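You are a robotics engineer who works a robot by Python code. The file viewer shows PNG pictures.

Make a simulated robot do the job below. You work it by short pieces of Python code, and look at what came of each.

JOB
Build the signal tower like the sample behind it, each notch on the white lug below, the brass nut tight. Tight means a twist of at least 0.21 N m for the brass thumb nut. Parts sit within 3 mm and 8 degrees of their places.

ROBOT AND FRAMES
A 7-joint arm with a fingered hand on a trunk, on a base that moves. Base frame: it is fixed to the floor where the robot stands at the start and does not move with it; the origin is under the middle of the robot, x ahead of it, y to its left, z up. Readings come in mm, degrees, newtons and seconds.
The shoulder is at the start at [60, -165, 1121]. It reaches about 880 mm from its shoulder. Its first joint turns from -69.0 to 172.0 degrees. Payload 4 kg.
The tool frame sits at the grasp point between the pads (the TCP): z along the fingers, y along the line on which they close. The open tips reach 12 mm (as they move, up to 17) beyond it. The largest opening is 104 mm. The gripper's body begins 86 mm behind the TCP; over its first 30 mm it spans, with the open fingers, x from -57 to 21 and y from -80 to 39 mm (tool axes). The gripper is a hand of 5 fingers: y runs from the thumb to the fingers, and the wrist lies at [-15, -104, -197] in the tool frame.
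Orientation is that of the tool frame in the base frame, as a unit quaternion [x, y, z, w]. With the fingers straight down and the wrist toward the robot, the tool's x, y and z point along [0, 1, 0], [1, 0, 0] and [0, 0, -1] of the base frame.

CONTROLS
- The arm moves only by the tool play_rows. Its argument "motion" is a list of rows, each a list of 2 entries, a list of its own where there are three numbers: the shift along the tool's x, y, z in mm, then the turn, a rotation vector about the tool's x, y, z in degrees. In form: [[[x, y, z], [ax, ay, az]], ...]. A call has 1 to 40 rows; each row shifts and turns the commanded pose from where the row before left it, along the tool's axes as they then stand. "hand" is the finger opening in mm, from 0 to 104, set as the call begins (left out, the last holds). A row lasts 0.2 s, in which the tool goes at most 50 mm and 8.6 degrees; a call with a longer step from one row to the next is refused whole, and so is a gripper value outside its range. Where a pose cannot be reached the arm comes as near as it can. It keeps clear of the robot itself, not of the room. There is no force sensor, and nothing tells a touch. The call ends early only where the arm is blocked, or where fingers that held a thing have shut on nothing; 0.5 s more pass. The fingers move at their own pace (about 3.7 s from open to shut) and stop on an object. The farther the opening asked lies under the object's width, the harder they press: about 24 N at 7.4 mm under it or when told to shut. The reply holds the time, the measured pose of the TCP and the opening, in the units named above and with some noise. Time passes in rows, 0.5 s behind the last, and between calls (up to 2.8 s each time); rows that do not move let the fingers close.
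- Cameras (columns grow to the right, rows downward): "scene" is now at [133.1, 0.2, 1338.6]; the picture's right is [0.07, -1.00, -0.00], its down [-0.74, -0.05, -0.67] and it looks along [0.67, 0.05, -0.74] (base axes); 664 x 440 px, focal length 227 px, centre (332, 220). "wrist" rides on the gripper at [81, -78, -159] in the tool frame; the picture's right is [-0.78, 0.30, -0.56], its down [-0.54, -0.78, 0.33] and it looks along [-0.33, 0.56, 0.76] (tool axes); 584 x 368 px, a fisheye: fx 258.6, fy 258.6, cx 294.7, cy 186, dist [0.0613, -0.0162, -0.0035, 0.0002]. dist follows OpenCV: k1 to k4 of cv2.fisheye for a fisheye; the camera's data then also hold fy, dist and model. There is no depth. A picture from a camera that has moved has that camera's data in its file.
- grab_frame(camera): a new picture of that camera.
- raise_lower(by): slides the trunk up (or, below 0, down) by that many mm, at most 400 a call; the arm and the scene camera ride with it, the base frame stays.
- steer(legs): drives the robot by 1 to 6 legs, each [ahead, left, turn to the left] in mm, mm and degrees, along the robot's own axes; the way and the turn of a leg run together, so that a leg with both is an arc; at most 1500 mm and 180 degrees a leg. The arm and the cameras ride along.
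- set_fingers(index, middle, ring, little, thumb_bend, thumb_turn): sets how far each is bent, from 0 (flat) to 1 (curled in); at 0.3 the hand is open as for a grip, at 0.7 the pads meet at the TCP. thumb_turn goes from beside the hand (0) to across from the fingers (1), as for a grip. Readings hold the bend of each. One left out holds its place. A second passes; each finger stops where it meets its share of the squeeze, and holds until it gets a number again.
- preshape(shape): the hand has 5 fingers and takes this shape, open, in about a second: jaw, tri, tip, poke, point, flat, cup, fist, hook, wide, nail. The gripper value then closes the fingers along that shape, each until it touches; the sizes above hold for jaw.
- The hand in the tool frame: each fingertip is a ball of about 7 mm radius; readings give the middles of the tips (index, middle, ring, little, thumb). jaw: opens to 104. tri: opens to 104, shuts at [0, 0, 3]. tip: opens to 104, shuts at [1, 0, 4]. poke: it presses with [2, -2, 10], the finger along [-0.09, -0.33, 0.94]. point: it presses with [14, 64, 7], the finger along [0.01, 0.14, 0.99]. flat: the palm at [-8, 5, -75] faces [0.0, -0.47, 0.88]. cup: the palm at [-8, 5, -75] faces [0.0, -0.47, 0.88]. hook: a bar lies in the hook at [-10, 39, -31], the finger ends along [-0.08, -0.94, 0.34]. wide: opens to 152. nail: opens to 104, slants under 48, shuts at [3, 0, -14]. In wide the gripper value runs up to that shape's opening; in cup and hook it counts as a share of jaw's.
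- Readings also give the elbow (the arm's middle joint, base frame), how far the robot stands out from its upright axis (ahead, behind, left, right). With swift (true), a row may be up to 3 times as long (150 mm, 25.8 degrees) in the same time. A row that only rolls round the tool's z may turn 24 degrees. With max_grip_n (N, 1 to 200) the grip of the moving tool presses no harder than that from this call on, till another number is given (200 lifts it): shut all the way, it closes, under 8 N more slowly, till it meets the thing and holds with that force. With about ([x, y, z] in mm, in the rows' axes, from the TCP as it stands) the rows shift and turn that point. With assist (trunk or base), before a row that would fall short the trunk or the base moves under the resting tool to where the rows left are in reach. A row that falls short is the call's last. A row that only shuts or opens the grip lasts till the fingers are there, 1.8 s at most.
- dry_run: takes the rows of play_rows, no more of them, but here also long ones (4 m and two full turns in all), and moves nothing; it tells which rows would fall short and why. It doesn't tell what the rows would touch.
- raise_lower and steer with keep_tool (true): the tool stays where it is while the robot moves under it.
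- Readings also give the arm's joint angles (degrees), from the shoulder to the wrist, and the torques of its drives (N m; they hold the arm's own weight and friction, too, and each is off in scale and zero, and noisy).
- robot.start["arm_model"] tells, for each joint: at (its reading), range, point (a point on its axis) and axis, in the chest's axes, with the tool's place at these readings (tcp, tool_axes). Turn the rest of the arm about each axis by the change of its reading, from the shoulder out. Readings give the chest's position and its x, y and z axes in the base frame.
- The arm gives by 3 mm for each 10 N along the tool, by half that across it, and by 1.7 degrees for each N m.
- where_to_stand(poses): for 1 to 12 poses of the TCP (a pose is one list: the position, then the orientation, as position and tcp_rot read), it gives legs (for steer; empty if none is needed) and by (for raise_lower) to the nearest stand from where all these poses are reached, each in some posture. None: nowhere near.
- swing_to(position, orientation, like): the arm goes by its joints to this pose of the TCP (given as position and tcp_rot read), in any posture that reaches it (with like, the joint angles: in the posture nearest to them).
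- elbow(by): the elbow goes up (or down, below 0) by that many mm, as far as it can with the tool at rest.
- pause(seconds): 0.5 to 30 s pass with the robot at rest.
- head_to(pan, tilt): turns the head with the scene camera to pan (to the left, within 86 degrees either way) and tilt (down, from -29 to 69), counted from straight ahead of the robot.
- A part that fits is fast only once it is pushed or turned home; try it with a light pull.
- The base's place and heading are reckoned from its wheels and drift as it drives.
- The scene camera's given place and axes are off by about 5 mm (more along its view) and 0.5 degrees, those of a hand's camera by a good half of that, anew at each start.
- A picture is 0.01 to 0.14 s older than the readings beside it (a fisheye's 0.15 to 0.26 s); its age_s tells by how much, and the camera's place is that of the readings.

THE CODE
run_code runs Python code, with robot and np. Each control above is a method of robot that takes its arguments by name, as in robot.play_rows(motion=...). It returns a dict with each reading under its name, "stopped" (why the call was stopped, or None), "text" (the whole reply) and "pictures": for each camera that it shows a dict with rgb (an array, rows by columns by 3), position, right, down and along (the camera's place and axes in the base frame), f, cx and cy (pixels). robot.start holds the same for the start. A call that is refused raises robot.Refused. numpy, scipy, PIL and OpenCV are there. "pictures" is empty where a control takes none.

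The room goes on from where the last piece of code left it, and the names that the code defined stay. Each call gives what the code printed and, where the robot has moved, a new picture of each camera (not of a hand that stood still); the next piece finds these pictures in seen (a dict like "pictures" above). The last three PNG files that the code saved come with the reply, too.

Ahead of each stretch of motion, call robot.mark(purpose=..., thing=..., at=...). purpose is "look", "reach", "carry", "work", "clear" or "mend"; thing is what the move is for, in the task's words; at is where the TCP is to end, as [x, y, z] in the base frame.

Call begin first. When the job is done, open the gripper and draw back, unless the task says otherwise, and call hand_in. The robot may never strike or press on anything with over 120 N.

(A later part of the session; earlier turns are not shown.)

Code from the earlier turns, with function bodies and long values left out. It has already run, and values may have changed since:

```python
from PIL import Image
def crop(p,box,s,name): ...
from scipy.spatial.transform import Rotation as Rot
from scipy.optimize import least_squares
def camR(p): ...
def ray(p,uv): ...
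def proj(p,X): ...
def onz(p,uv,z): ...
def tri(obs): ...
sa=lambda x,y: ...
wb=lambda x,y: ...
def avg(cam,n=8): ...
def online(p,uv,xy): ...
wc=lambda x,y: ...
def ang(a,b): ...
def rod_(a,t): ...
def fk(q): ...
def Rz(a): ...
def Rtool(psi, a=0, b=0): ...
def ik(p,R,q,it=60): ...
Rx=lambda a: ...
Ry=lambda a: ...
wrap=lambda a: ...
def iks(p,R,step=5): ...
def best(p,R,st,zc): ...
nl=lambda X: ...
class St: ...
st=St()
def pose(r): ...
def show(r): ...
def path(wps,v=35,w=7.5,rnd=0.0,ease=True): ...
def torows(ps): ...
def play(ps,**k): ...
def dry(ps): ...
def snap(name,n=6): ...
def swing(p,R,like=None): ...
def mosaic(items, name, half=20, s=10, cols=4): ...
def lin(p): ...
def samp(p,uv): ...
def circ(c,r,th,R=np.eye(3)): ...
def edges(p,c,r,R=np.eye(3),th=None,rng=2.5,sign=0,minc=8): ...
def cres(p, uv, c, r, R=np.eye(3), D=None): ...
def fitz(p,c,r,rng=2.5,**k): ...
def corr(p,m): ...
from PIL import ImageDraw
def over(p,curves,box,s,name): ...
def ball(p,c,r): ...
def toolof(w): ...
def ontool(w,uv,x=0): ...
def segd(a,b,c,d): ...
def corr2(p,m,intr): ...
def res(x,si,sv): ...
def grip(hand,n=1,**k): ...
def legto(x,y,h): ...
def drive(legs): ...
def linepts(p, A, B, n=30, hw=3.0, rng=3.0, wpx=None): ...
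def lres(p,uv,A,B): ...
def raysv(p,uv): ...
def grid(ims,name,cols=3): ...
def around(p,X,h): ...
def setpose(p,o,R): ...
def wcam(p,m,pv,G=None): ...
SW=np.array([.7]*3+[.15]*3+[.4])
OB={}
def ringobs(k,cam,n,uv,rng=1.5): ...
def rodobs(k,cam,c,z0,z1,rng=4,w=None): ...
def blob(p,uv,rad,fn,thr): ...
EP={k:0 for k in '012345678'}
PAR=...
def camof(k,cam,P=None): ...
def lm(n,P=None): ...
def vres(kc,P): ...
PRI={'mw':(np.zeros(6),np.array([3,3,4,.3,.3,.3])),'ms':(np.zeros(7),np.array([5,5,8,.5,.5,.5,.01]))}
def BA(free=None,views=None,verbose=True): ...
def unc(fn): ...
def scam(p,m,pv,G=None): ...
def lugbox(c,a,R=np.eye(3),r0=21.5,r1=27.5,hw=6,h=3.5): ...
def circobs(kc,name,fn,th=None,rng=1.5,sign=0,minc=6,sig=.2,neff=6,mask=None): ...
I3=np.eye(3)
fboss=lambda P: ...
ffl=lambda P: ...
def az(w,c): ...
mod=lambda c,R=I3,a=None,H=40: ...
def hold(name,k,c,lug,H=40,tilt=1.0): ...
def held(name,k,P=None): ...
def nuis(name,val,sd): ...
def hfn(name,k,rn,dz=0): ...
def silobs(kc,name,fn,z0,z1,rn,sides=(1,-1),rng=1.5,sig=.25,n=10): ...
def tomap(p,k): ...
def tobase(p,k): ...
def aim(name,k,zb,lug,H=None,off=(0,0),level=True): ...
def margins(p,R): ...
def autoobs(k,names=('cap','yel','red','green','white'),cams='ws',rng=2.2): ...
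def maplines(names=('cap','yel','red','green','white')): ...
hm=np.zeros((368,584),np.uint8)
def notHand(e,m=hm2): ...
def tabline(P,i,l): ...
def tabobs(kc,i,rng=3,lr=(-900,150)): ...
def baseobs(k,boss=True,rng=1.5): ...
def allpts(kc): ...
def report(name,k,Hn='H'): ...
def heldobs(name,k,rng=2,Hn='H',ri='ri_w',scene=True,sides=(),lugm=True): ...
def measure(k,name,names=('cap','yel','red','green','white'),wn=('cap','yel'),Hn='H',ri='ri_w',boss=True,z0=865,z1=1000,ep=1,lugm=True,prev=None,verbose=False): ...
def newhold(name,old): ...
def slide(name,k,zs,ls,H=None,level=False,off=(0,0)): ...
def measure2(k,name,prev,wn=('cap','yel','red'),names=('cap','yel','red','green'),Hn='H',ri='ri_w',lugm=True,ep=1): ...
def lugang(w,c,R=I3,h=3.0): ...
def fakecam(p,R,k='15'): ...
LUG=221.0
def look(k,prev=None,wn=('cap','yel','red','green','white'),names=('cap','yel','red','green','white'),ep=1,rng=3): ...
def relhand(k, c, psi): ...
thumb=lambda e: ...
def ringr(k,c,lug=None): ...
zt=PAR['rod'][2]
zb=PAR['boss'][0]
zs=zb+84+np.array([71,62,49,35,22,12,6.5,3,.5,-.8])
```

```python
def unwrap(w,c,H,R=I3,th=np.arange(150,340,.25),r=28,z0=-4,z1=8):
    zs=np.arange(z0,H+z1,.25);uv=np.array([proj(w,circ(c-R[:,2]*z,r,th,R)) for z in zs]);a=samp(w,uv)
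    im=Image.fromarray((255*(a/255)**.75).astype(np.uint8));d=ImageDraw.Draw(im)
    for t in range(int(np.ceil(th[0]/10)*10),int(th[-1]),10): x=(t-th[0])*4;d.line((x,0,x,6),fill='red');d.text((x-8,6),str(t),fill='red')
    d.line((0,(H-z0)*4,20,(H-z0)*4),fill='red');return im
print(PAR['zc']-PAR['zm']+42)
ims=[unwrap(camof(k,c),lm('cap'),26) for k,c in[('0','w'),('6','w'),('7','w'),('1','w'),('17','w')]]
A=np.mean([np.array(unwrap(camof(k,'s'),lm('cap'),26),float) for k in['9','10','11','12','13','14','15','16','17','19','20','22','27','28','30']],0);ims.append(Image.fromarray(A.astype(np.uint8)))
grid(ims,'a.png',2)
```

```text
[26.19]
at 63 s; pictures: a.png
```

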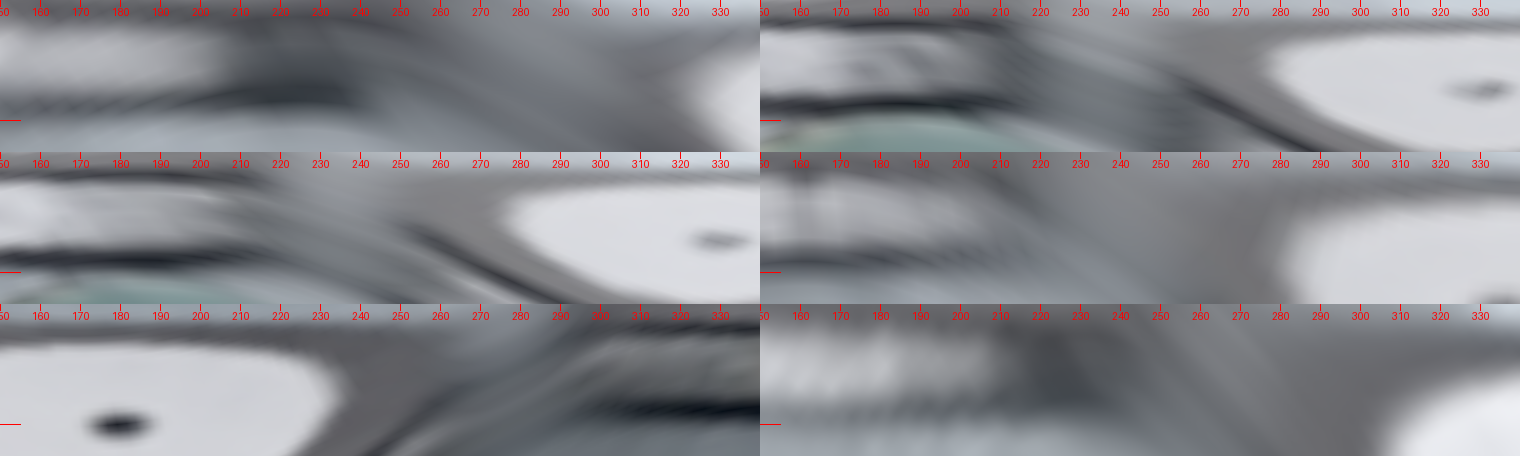

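```python
p0=st.p.copy();Rp=st.R.copy();pc=tobase(lm('cap'),'30');Rc=Rtool(145,15)
up=path([(p0+[0,0,45],Rp),(p0+[0,0,80],Rp),(np.r_[p0[:2]*.62+pc[:2]*.38,1040],Rtool(138,17)),(np.r_[pc[:2]+[1,2],925],Rc),(np.r_[pc[:2]+[0,-3],856],Rc)],v=38,w=7,rnd=.35)
dry(up+[(np.r_[pc[:2],812],Rc)])
for p,R in up: print((p-tobase(PAR['rod'],'23')).round(),end=' | ')
robot.mark(purpose='clear',thing='red module',at=[float(x) for x in p0.round()])
r=grip(76)
robot.mark(purpose='reach',thing='cap',at=[float(pc[0]),float(pc[1]),814])
r=play(up)
look('31',wn=('cap',),names=('green',))
print(relhand('31',lm('cap'),145),ringr('31',lm('cap')))
w=camof('31','w');grid([over(w,mod(lm('cap'),I3,None,24),around(w,lm('cap'),50),7,None),unwrap(w,lm('cap'),24,th=np.arange(200,370,.25))],'b.png')
```

```text
every row is in reach
fingertips at the last pose, as now bent (base frame): [[749.0, -197.0, 811.0], [759.0, -182.0, 806.0], [806.0, -174.0, 870.0], [814.0, -164.0, 871.0], [806.0, -225.0, 809.0]]
[  1.  -2. -35.] | [ 1. -2. -0.] | [ -1. -12.  23.] | [ -5. -45.  19.] | [ -9. -78.   9.] | [ -13. -104.  -13.] | [ -16. -130.  -38.] | [ -19. -155.  -63.] | [ -22. -180.  -87.] | [ -24. -195. -117.] | [ -24. -198. -152.] | [ -25. -200. -170.] | t 64.5 stopped None p [803.7 -10.3 972.8] dp [-1.25  2.91  0.11] dr [ 0.01  0.4  -0.04] w 77.1
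  q [97.0, 46.1, -94.1, 94.7, 132.2, -70.9, -34.8] tq [12.16, -1.72, 4.46, 0.08, 0.84, 0.34, -0.1] elb [942.3, -362.4, 1147.0] chest [445.4, -314.0, 1121.3] xyh [444.9, -311.9, 46.8]
[[9.4, 45.2, 3.6], [-8.6, 44.7, 4.8], [-24.9, -6.0, -55.5], [-36.2, -8.2, -62.8], [-0.1, -45.5, 1.9]]
t 67.4 stopped None p [ 778.5 -207.7  856.8] dp [-1.17  3.4   0.8 ] dr [ 0.05  0.43 -0.16] w 77.1
  q [86.3, 75.5, -100.6, 123.5, 121.2, -67.3, -56.0] tq [6.57, -0.18, 3.5, 1.97, 0.84, 0.21, 0.01] elb [911.9, -526.3, 1110.9] chest [446.2, -314.4, 1121.1] xyh [444.9, -311.9, 46.8]
w cap ok [-0.5  1.3] 20.6 0.1 48 | 
s green ok [-0.  -0.1] 21.0 0.18 43 | 
chi2 4.7 n (60, 14)
w cap ok [0. 0.] 20.6 0.1 48 | 
chi2 4.8 n (61, 14)
('31', 'w') [-0.7   0.3  -0.12  0.08  0.08 -0.03 -0.09] +- [0.42 0.51 0.52 0.12 0.1  0.12 0.16] ('rms', np.float64(0.3))
('31', 's') [ 0.    0.03 -0.   -0.01  0.    0.    0.  ] +- [0.56 0.55 0.59 0.06 0.05 0.09 1.  ] ('rms', np.float64(0.0))
[  0.04  -2.37 -31.79] (array([ 791.47, -208.5 ,  824.37]), np.float64(20.628568888366026), np.float64(0.10884699670287087))
at 67 s; pictures: scene, wrist, a.png, b.png
```

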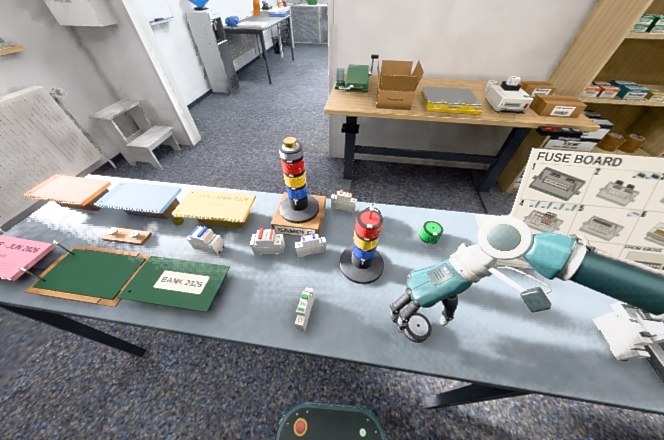

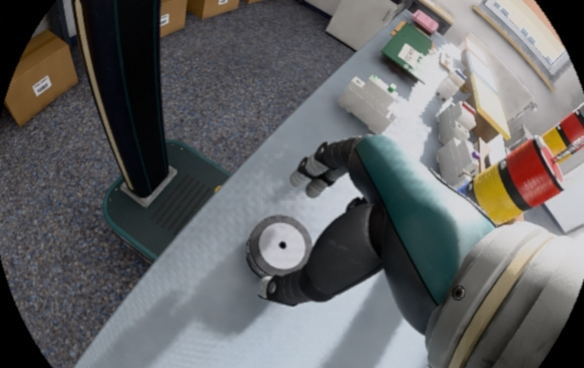

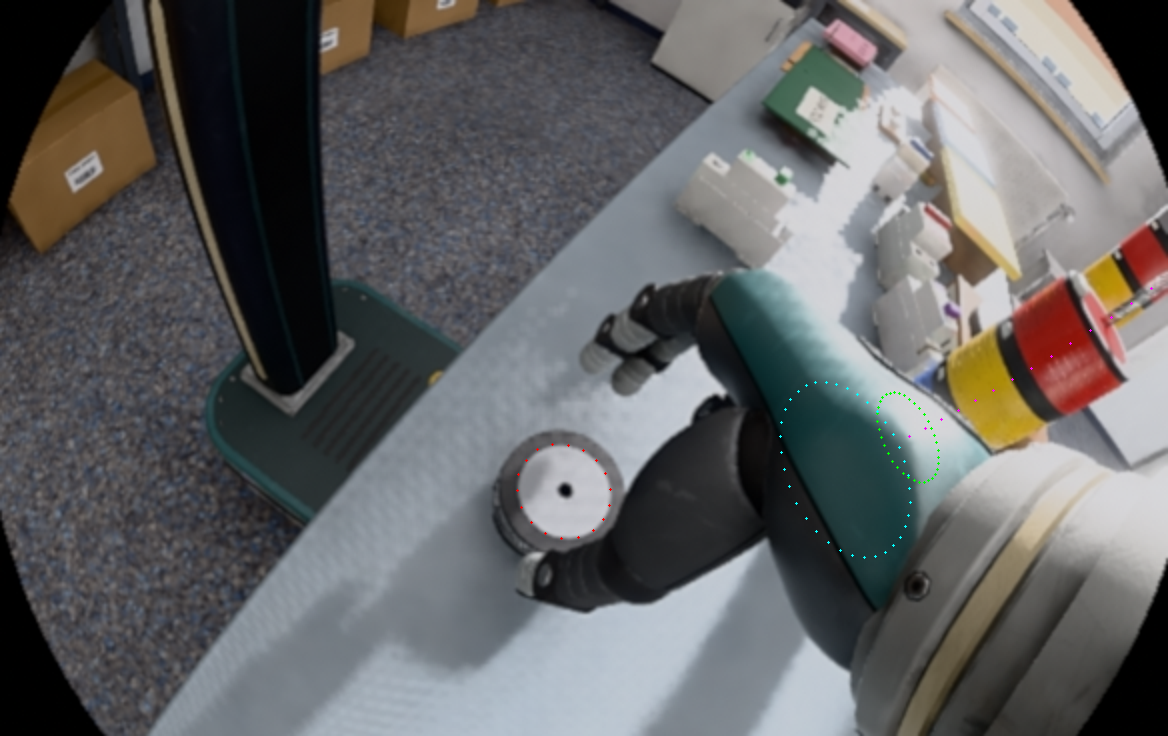

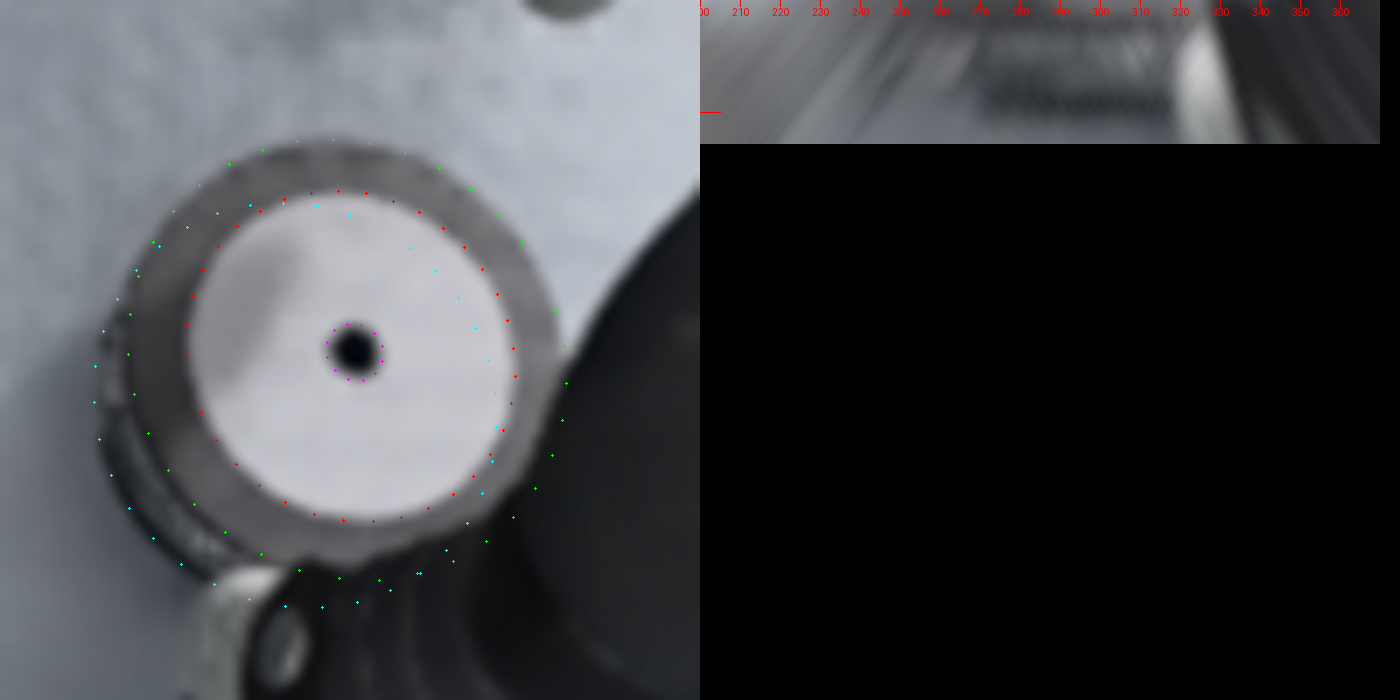

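```python
REF=np.array([2.8,0,8.0])
d=Rz(145)@(relhand('31',lm('cap'),145)-REF);pg=st.p+d;print(d,pg)
r=play(path([(pg+[0,0,22],Rc),(pg,Rc)],v=16,rnd=.3))
look('32',wn=('cap',),names=('green',))
c=ringr('32',lm('cap'))[0];OB['32','w']['cap']=(proj(camof('32','w'),c),.15);BA(free=[('32','w')],views=[('32','w')])
print(relhand('32',lm('cap'),145),ringr('32',lm('cap')))
w=camof('32','w');grid([over(w,mod(lm('cap'),I3,None,25),around(w,lm('cap'),55),7,None),unwrap(w,lm('cap'),25,th=np.arange(200,370,.25))],'a.png')
```

```text
[  3.62   0.36 -39.79] [ 783.29 -210.75  816.21]
t 68.5 stopped None p [ 783.1 -209.4  817.6] dp [-0.19  1.35  1.39] dr [-0.01  0.27 -0.24] w 77.1
  q [81.4, 74.0, -102.3, 120.4, 118.7, -63.7, -59.9] tq [7.23, 0.16, 3.53, 2.15, 0.8, 0.1, -0.05] elb [915.2, -521.5, 1102.0] chest [446.3, -314.3, 1121.1] xyh [444.9, -311.9, 46.8]
w cap ok [-0.3  2.8] 20.2 0.29 48 | 
s green ok [-0.  -0.1] 21.0 0.18 43 | 
chi2 9.1 n (54, 14)
w cap ok [-0.1 -0. ] 20.4 0.3 48 | 
chi2 10.5 n (55, 14)
('32', 'w') [-0.71  0.15  0.99 -0.01  0.26  0.03  0.2 ] +- [0.39 0.49 0.52 0.12 0.11 0.12 0.16] ('rms', np.float64(0.3))
('32', 's') [ 0.    0.03 -0.   -0.01  0.    0.    0.  ] +- [0.56 0.55 0.59 0.06 0.05 0.09 1.  ] ('rms', np.float64(0.0))
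chi2 10.7 n (46, 7)
('32', 'w') [-0.64  0.16  1.05 -0.01  0.27  0.03  0.2 ] +- [0.37 0.48 0.5  0.12 0.11 0.12 0.16] ('rms', np.float64(0.3))
[3.85 1.06 5.93] (array([ 791.41, -208.55,  824.37]), np.float64(20.448943284465496), np.float64(0.12167485130814307))
at 69 s; pictures: scene, wrist, a.png
```

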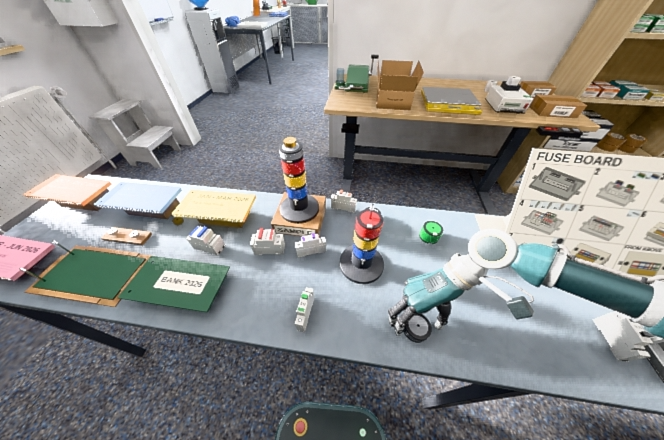

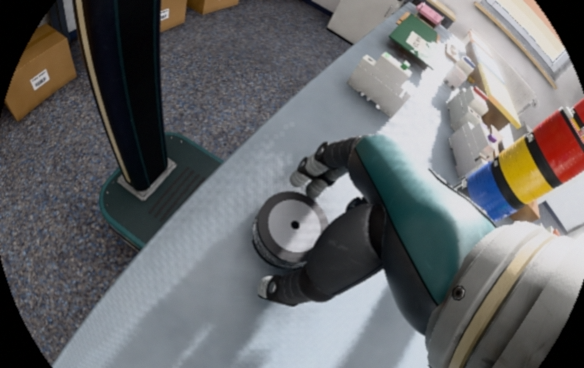

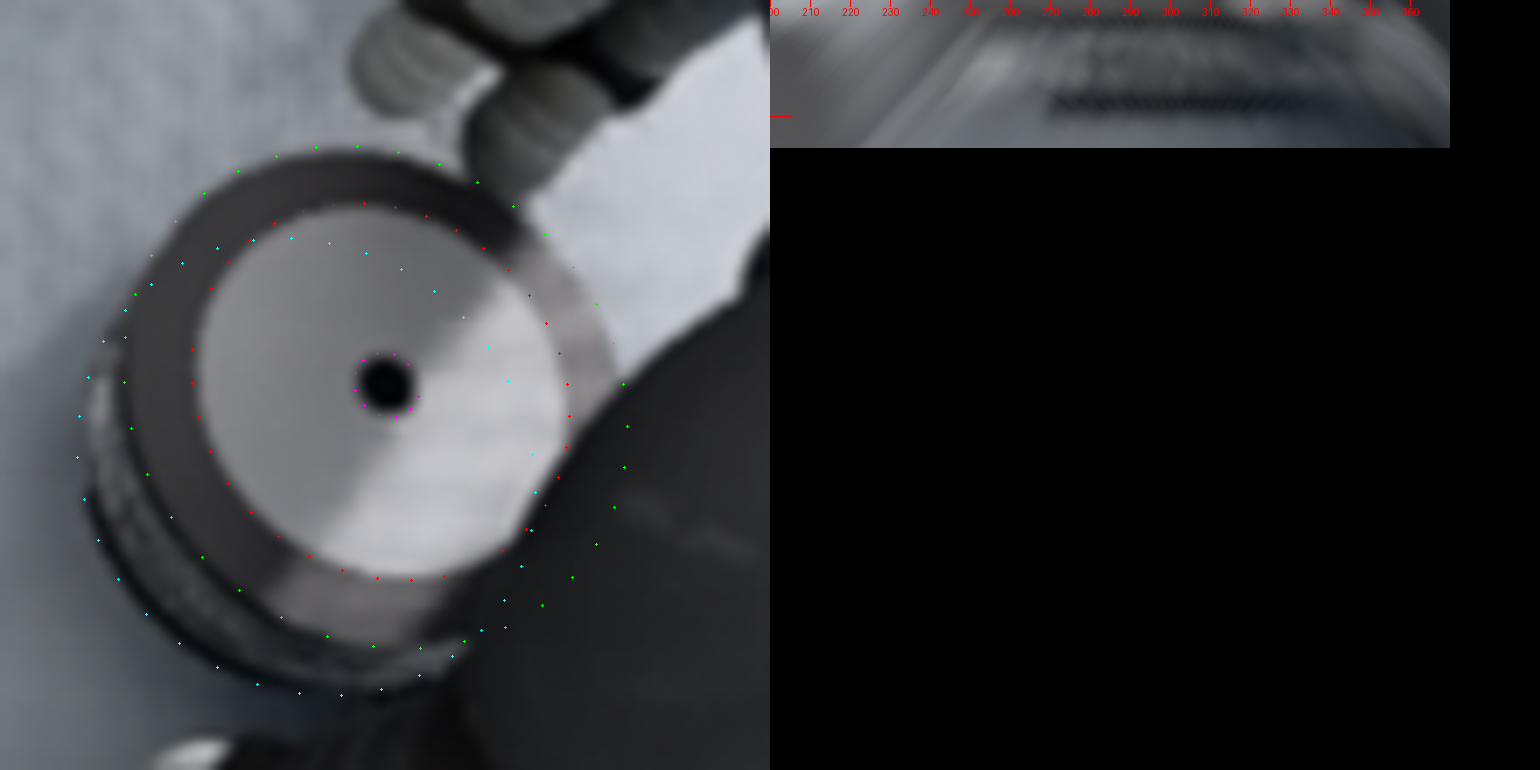

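```python
d=Rz(145)@np.array([1.2,.5,-3]);r=play([(st.p+d,Rc)]*7,hand=0,max_grip_n=12);print(r['fingertips'])
snap('33');EP['33']=1;PAR['33','w']=PAR['32','w'].copy()
print(PAR['zm'],PAR['zc'],PAR['mw'],[round(ringr(k,lm(n),l)[1],2) for k,n,l in[('6','blue2',14),('17','yel',239),('25','red',164),('31','cap',None),('32','cap',None)]],[round(fitz(camof(k,'w'),lm('cap'),21,sign=-1,rng=1.5)[1],2) for k in['3','6','15','16','17','30']])
w=camof('33','w');c33,rr,_=ringr('33',onz(w,(296,223),lm('cap')[2]));print(c33,rr,relhand('33',c33,145))
grid([over(w,mod(c33,I3,None,25),around(w,c33,55),7,None),unwrap(w,c33,25,th=np.arange(200,370,.25))],'a.png')
```

```text
t 70.4 stopped None p [ 782.2 -208.2  814.5] dp [0.18 2.27 1.29] dr [ 0.19  0.36 -0.42] w 47.3
  q [81.0, 73.8, -102.4, 120.3, 118.4, -63.2, -60.1] tq [7.13, 0.06, 3.41, 2.05, 0.75, -0.04, -0.05] elb [910.5, -521.6, 1095.4] chest [446.1, -314.3, 1121.1] xyh [444.9, -311.9, 46.8]
[[8.9, 29.0, 3.4], [-8.7, 29.5, 3.9], [-25.4, -6.9, -59.1], [-36.0, -8.0, -66.2], [-0.6, -33.7, 3.6]]
[840.18] [824.37] [-1.68  1.73 -0.13 -0.29  0.22  0.1 ] [np.float64(20.64), np.float64(20.71), np.float64(20.84), np.float64(20.63), np.float64(20.45)] [np.float64(20.8), np.float64(20.82), np.float64(20.89), np.float64(20.79), np.float64(20.73), np.float64(20.76)]
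[ 792.8  -208.43  824.37] 20.889464302567017 [ 1.94 -0.49  8.56]
at 70 s; pictures: scene, wrist, a.png
```

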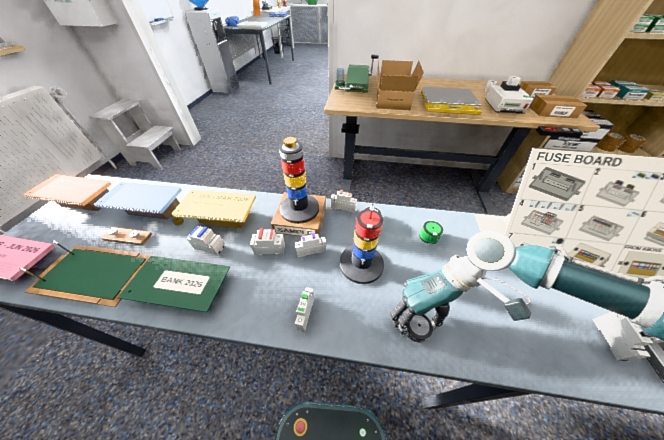

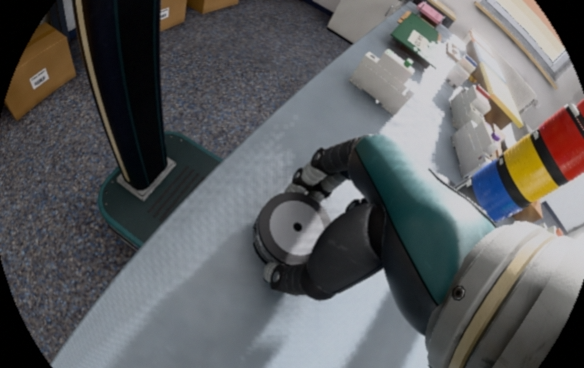

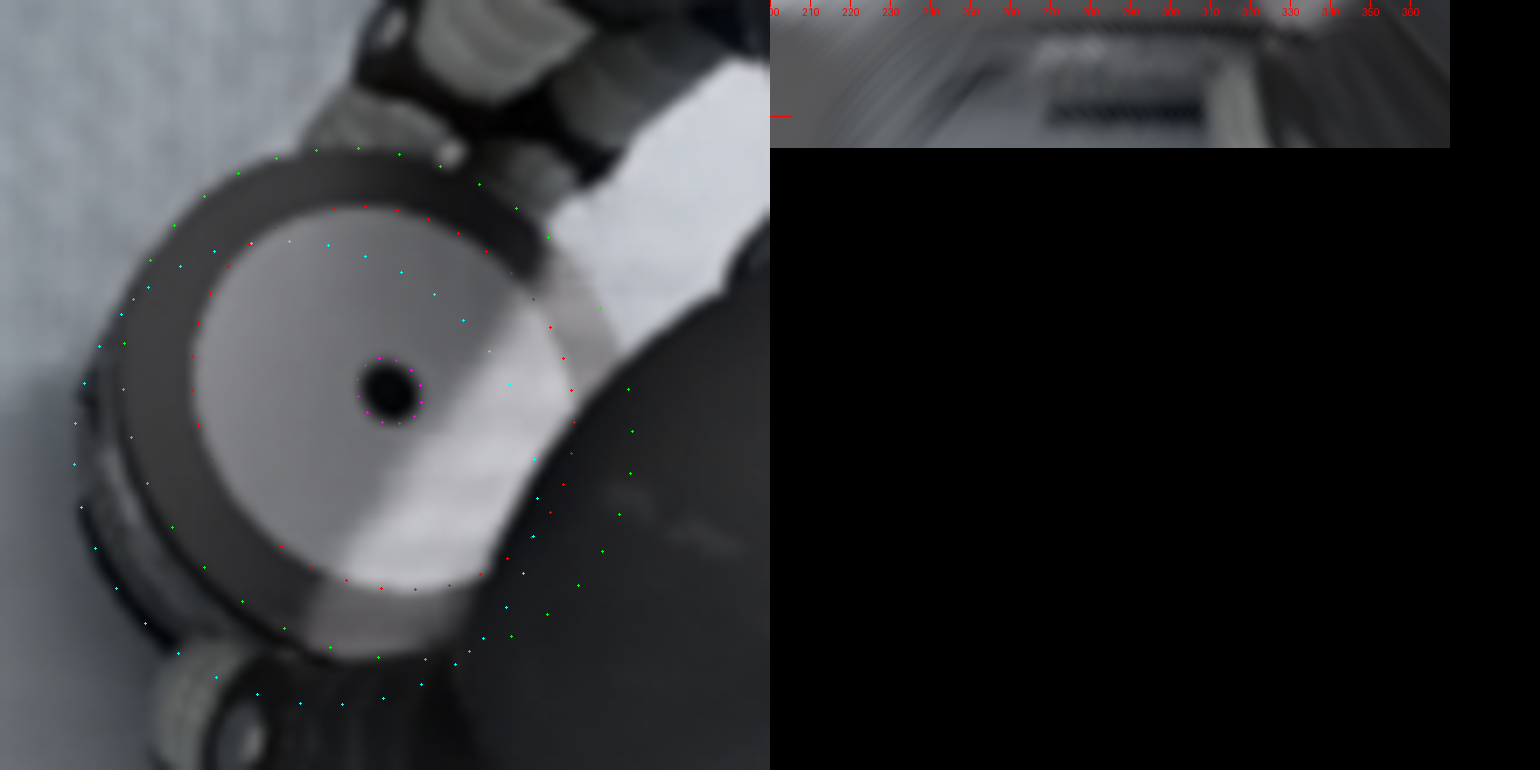

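```python
nuis('ri_c',20.7,.12);nuis('Hc',26,.7)
def tiltfit(k,c,r=20.7):
    w=camof(k,'w');x=np.r_[c,0,0];Rf=lambda x:Rot.from_rotvec([x[3],x[4],0],degrees=True).as_matrix()
    for it in range(3):
        e=edges(w,x[:3],r,Rf(x),th=np.arange(0,360,4.),sign=-1,rng=2 if it==0 else 1.2);e=e[thumb(e)]
        h=edges(w,x[:3],3.1,Rf(x),sign=1,rng=1.5)
        s=least_squares(lambda x:np.r_[cres(w,e,x[:3],r,Rf(x)),.5*cres(w,h,x[:3],3.1,Rf(x))],x,loss='soft_l1',f_scale=.2);x=s.x
    return x[:3],Rf(x)[:2,2]*57.3,round(np.std(s.fun),2)
print(tiltfit('31',lm('cap')),tiltfit('32',lm('cap')),tiltfit('33',c33),sep='\n')
grid([over(camof(k,'s'),[],around(camof(k,'s'),lm('cap'),30),10,None) for k in('32','33')],'a.png')
```

```text
(array([ 791.18, -208.09,  823.2 ]), array([-0.22, -0.59]), np.float64(0.1))
(array([ 790.75, -207.49,  822.05]), array([0.82, 0.1 ]), np.float64(0.09))
(array([ 793.14, -208.98,  825.47]), array([1.02, 0.18]), np.float64(0.08))
at 70 s; pictures: a.png
```

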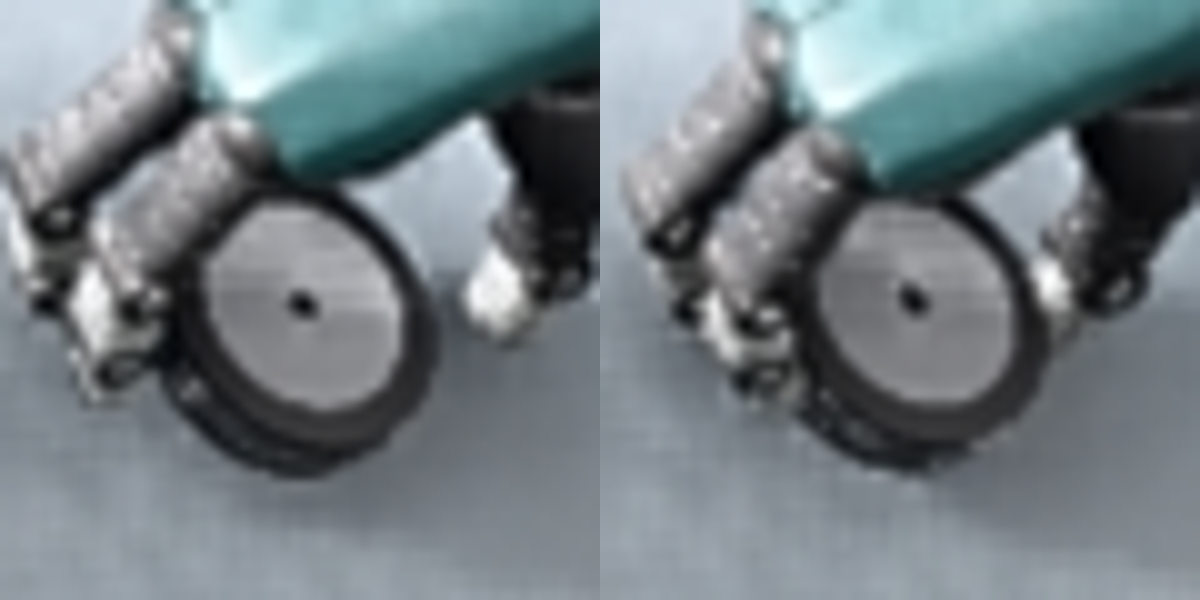

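```python
c33=tiltfit('33',c33)[0];hold('hc','33',c33,254);PRI['hc']=(np.zeros(5),np.array([2,2,1.5,1,1]))
pt,Rt=aim('hc','33',zt+9,LUG,H=26);print(pt,zt,PAR['rod'])
robot.mark(purpose='carry',thing='cap',at=[float(x) for x in aim('hc','33',zb+126,LUG,H=26)[0].round()])
p0=st.p.copy();u=(p0-pt)*[1,1,0];u/=np.linalg.norm(u)
ps=path([(p0+[0,0,70],st.R),(pt+u*110+[0,0,5],Rz(8)@Rt),(pt,Rt)],v=36,w=7,rnd=.4);dry(ps)
for p,R in ps: print((p-pt).round(),end=' | ')
r=play(ps)
measure('34','hc',names=('green',),wn=('white','green'),ri='ri_c',Hn='Hc',boss=False,z0=990,z1=1000,lugm=False)
over(camof('34','w'),maplines(('green','white')),(0,0,584,368),2,'b.png');
```

```text
[ 803.86  -13.46 1048.98] 1026.240196733237 [ 815.43  -11.84 1025.88]
every row is in reach
fingertips at the last pose, as now bent (base frame): [[784.0, 13.0, 1048.0], [800.0, 20.0, 1043.0], [843.0, -2.0, 1100.0], [855.0, 1.0, 1104.0], [816.0, -42.0, 1046.0]]
[ -22. -197. -219.] | [ -22. -197. -185.] | [ -21. -190. -153.] | [ -19. -175. -123.] | [ -18. -159.  -93.] | [ -16. -144.  -63.] | [ -14. -129.  -33.] | [ -12. -112.   -5.] | [ -9. -84.   4.] | [ -6. -50.   2.] | [ -2. -17.   1.] | [-0. -0.  0.] | t 73.3 stopped None p [ 804.2  -10.7 1048. ] dp [ 0.34  2.76 -0.98] dr [-0.23  0.52 -0.01] w 46.4
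  q [105.8, 51.6, -90.8, 103.9, 123.7, -65.3, -9.8] tq [10.95, -2.32, 4.6, -0.54, 0.47, 0.72, -0.02] elb [935.0, -396.2, 1183.0] chest [445.4, -313.7, 1120.4] xyh [444.9, -311.9, 46.8]
w white bad [ 1.2 -1.4] 21.6 0.2 19 | 
s green ok [ 0. -0.] 21.0 0.17 43 | 
chi2 2.3 n (74, 14)
chi2 36.3 n (334, 19)
chi2 853.9 n (6714, 537)
hc [ 0.39  0.45  0.69 -0.06  0.03] +- [0.23 0.25 0.63 0.45 0.39] 
('34', 'w') [ 0.12 -0.07  0.09 -0.19  0.04  0.13  0.  ] +- [0.58 0.52 0.5  0.1  0.09 0.12 0.18] ('rms', np.float64(0.4))
bottom-tip [ 0.06 -0.94  5.59] +- [0.43 0.52 0.81] tilt [-0.08  0.81] +- [0.42 0.44] lug 221.6
{'wtab0': 1.0, 'wfl': 4.3, 'wh_in': 3.0, 'wh_hole': 1.6, 'sgreen': 0.4, 'stab1': 0.8, 'sfl': 1.3, 'sh_in': 1.7, 'sh_bot': 2.2}
at 73 s; pictures: scene, wrist, a.png, b.png
```

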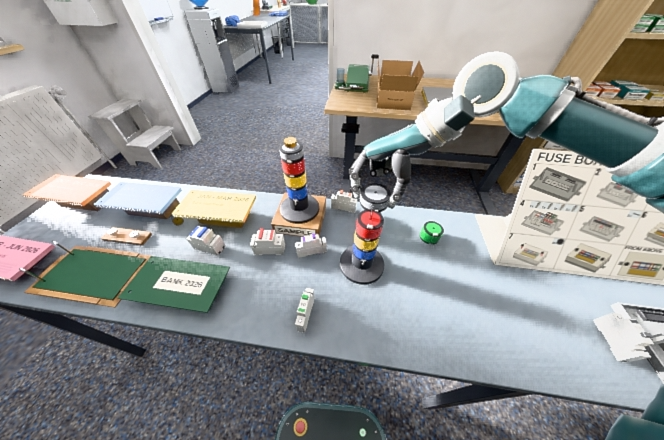

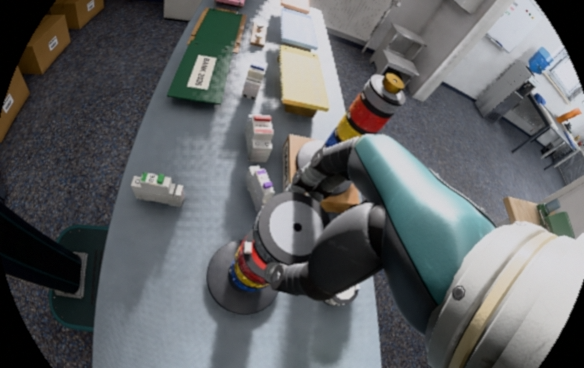

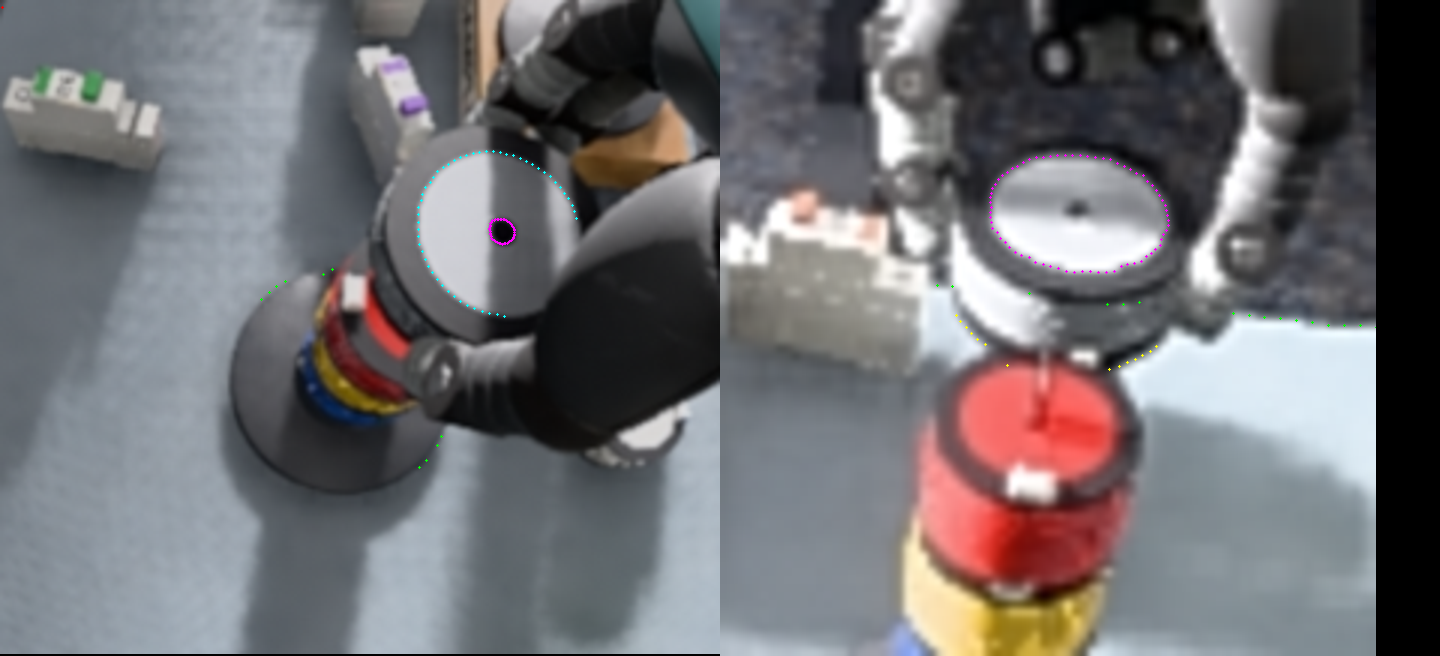

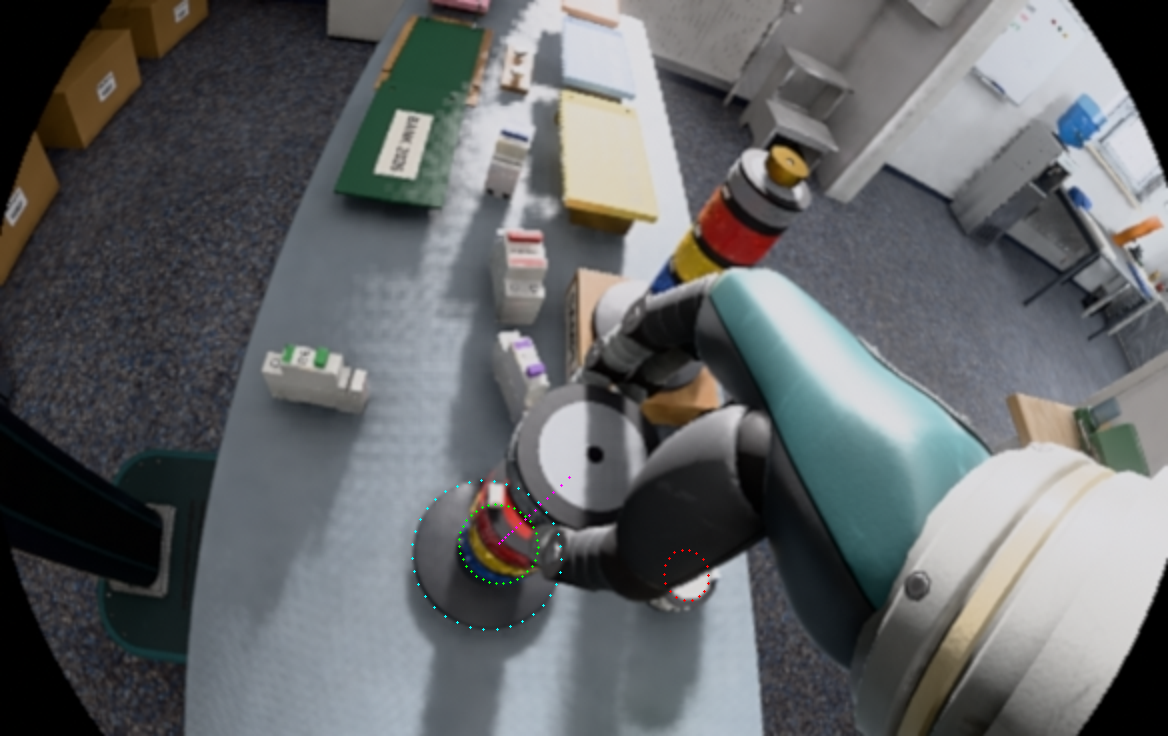

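```python
for k in('24','25','26'): PRI[k,'w']=(np.zeros(7),SW*np.array([4,4,4,1.5,1.5,1.5,1]))
PAR['gb']=np.array([628.,-21,870]);PAR['fl2']=np.array([59.8]);PAR['redtop']=np.zeros(2);PRI['redtop']=(np.zeros(2),np.array([.5,.5]))
ffl2=lambda P:(np.r_[P['rod'][:2],P['fl'][0]],P['fl2'][0],I3)
fred=lambda rn:(lambda P:(np.r_[P['rod'][:2]+P['redtop'],P['boss'][0]+126],P[rn][0],I3))
def gbobs(k):
    w=camof(k,'w');u=proj(w,PAR['gb'])
    if not notHand(u[None],hm)[0]: return
    uv=blob(w,u,7,lambda a:a[...,1]-(a[...,0]+a[...,2])/2,lambda a:(.3*a.max(),.6*a.max()))
    if np.isfinite(uv).all(): OB[k,'w']['gb']=(uv,.3)
def extra(k,ztop):
    w=camof(k,'w');th=np.arange(0,360,4.);d=np.abs(wrap(th-az(w,PAR['rod'])))
    def free(e):
        D=raysv(w,e);ok=notHand(e,hm)
        for z in np.arange(815,ztop+1,10): X=w['position']+D*((z-w['position'][2])/D[:,2])[:,None];ok&=np.linalg.norm(X[:,:2]-PAR['rod'][:2],axis=1)>31
        return ok
    OB[k,'w'].pop('fl',None);circobs((k,'w'),'fl2',ffl2,th=th[d>25],sign=1,rng=1.5,sig=.25,neff=5,mask=free);gbobs(k);tabobs((k,'w'),1,3,(-850,-560))
for it in range(2):
    for k,z in [('10',1075),('11',1070),('12',1060),('13',990),('14',905),('19',1075),('20',1070),('21',1060),('22',950),('23',940),('27',1075),('28',1070),('29',1060),('30',985),('34',1060)]: extra(k,z)
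    for k in '1245':gbobs(k)
    thr=np.arange(0,360,6.);circobs(('34','s'),'redtop',fred('ri_s'),th=thr[(np.abs(wrap(thr-LUG))>28)&(np.abs(wrap(thr-40))>25)],sign=-1)
    for k in('31','32'): circobs((k,'s'),'redtop',fred('ri_s'),th=thr[(np.abs(wrap(thr-LUG))>28)&(np.abs(wrap(thr-40))>25)],sign=-1);circobs((k,'s'),'fl',ffl,th=thr[(np.abs(wrap(thr-37))>35)&(np.abs(wrap(thr-37))<95)],sign=1,sig=.25,neff=3)
    circobs(('34','w'),'redtop',fred('ri_r'),th=np.arange(245,295,4),sign=0,sig=.25,neff=2)
    BA(verbose=['gb','fl2','redtop','zm','zc','rod','boss','mw','Hc','ri_c','hc'] if it else False)
for n,k in[('hb2','12'),('hy2','21'),('hr2','29'),('hr3','30')]: report(n,k)
report('hc','34','Hc');zt=PAR['rod'][2];zb=PAR['boss'][0]
c,R=held('hc','34');w=camof('34','w')
grid([over(w,allpts(('34','w')),(195,175,345,325),5,None),unwrap(w,c,26,R,th=np.arange(-50,110,.25)),over(camof('34','s'),[circ(c-R[:,2]*26,28,np.array([-15,15]),R)],around(camof('34','s'),c-[0,0,35],24),14,None),unwrap(camof('34','s'),c,26,R,th=np.arange(-70,70,.25))],'a.png',2)
```

```text
chi2 930.7 n (7603, 543)
chi2 944.9 n (7625, 543)
mw [-1.25  2.15  0.21 -0.25  0.14 -0.01] +- [0.44 0.87 1.24 0.04 0.06 0.1 ] 
zm [839.2] +- [1.49] 
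zc [823.39] +- [1.49] 
rod [ 815.71  -11.38 1025.24] +- [0.48 0.58 1.5 ] 
boss [856.86  28.12] +- [1.49 0.06] 
ri_c [20.74] +- [0.08] 
Hc [25.77] +- [0.45] 
hc [ 0.21  0.24  0.17 -0.18  0.14] +- [0.21 0.23 0.57 0.45 0.39] 
gb [628.97 -19.89 871.55] +- [0.45 0.43 1.5 ] 
fl2 [60.59] +- [0.08] 
redtop [ 0.13 -0.07] +- [0.27 0.21] 
bottom-tip [-0.77 -0.56 -7.98] +- [0.39 0.38 0.48] tilt [0.66 0.18] +- [0.41 0.44] lug 200.2
{'wcap': 0.6, 'wyel': 0.7, 'wtab0': 1.1, 'wboss': 2.0, 'wh_in': 3.5, 'wh_hole': 1.3, 'wfl2': 2.5, 'wgb': 0.6, 'scap': 0.2, 'syel': 0.2, 'sred': 0.5, 'sgreen': 0.3, 'stab1': 1.0, 'sfl': 1.2, 'sh_in': 1.2, 'sh_bot': 1.6, 'srod': 1.7}
bottom-tip [-0.93 -0.9  -6.58] +- [0.38 0.49 0.51] tilt [-0.32  0.43] +- [0.42 0.47] lug 220.9
{'wcap': 0.3, 'wred': 0.6, 'wwhite': 0.3, 'wtab0': 1.2, 'wh_in': 4.0, 'wfl2': 2.3, 'wgb': 0.5, 'wtab1': 0.7, 'scap': 0.2, 'sred': 0.3, 'sgreen': 0.2, 'sfl': 1.1, 'sh_in': 2.0}
bottom-tip [-0.06 -0.56 -7.07] +- [0.41 0.57 0.57] tilt [ 0.78 -0.17] +- [0.45 0.49] lug 221.3
{'wcap': 0.4, 'wwhite': 0.3, 'wtab0': 1.1, 'wh_in': 5.8, 'wfl2': 1.9, 'wgb': 0.7, 'wtab1': 0.7, 'scap': 0.3, 'sgreen': 0.2, 'sfl': 1.2, 'sh_in': 1.4}
bottom-tip [ -0.62  -0.24 -83.43] +- [0.39 0.54 0.58] tilt [ 0.58 -0.19] +- [0.48 0.5 ] lug 220.9
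{'wcap': 0.7, 'wwhite': 0.8, 'wtab0': 1.1, 'wh_in': 4.9, 'wfl2': 1.5, 'wgb': 0.6, 'wtab1': 1.1, 'scap': 0.4, 'sgreen': 0.2, 'sfl': 1.3, 'sh_in': 3.7}
bottom-tip [ 0.21 -1.11  5.23] +- [0.38 0.42 0.7 ] tilt [-0.05  0.75] +- [0.42 0.44] lug 221.7
{'wtab0': 1.1, 'wh_in': 3.0, 'wh_hole': 1.7, 'wfl2': 2.0, 'wgb': 0.7, 'wtab1': 0.9, 'wredtop': 2.0, 'sgreen': 0.5, 'stab1': 0.8, 'sfl': 1.3, 'sh_in': 1.9, 'sh_bot': 2.5, 'sredtop': 2.0}
at 73 s; pictures: a.png
```

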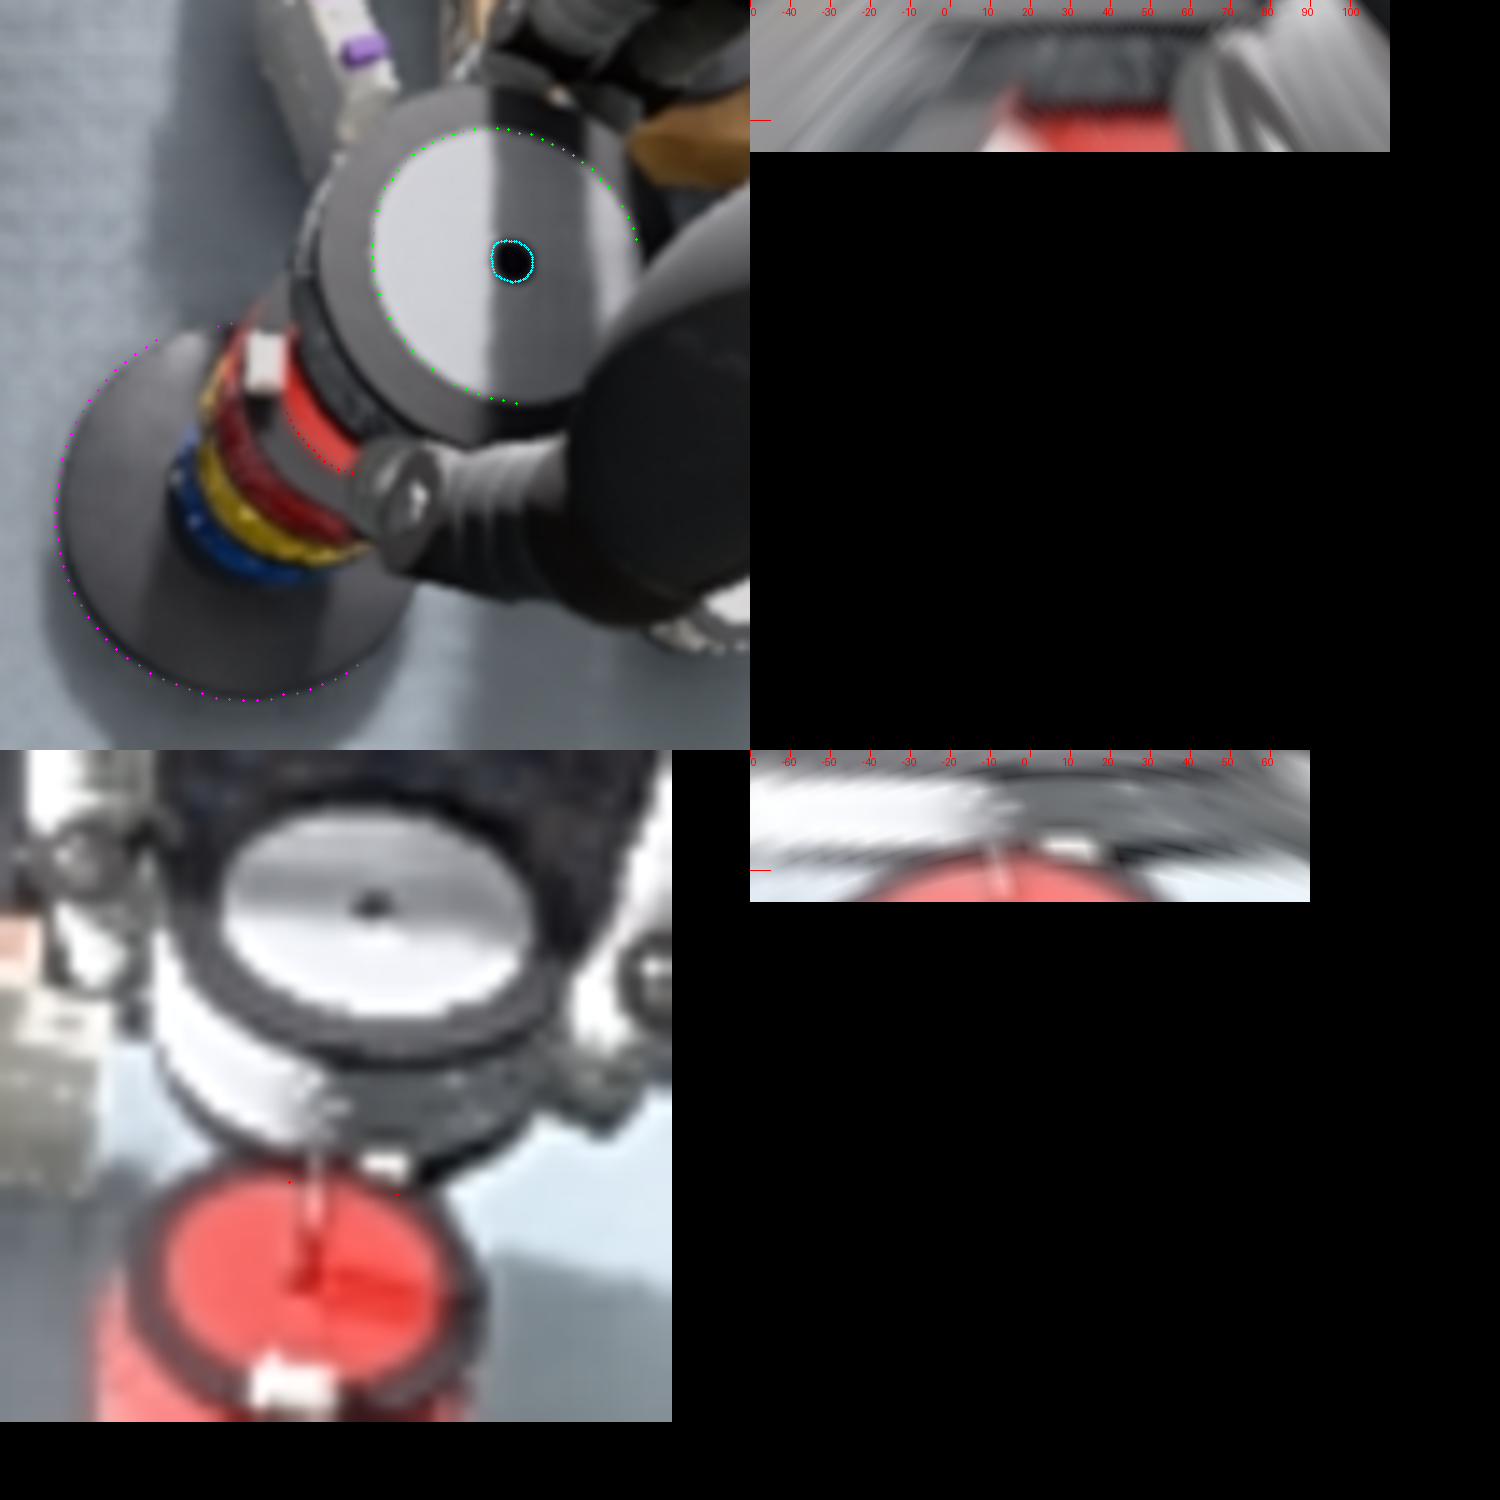

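```python
ims=[]
for n,k in[('hb','10'),('hb','11'),('hb2','12'),('hb3','13'),('hy','19'),('hy','20'),('hr','27'),('hr','28')]:
    c_,R_=held(n,k);ims.append(unwrap(camof(k,'s'),c_,42,R_,th=np.arange(-60,60,.25),z0=20))
ims.append(unwrap(camof('34','s'),c,26,R,th=np.arange(-60,60,.25),z0=4))
grid(ims,'a.png',3)
over(camof('24','w'),[],(430,30,584,170),7,'b.png');
```

```text
at 73 s; pictures: a.png, b.png
```

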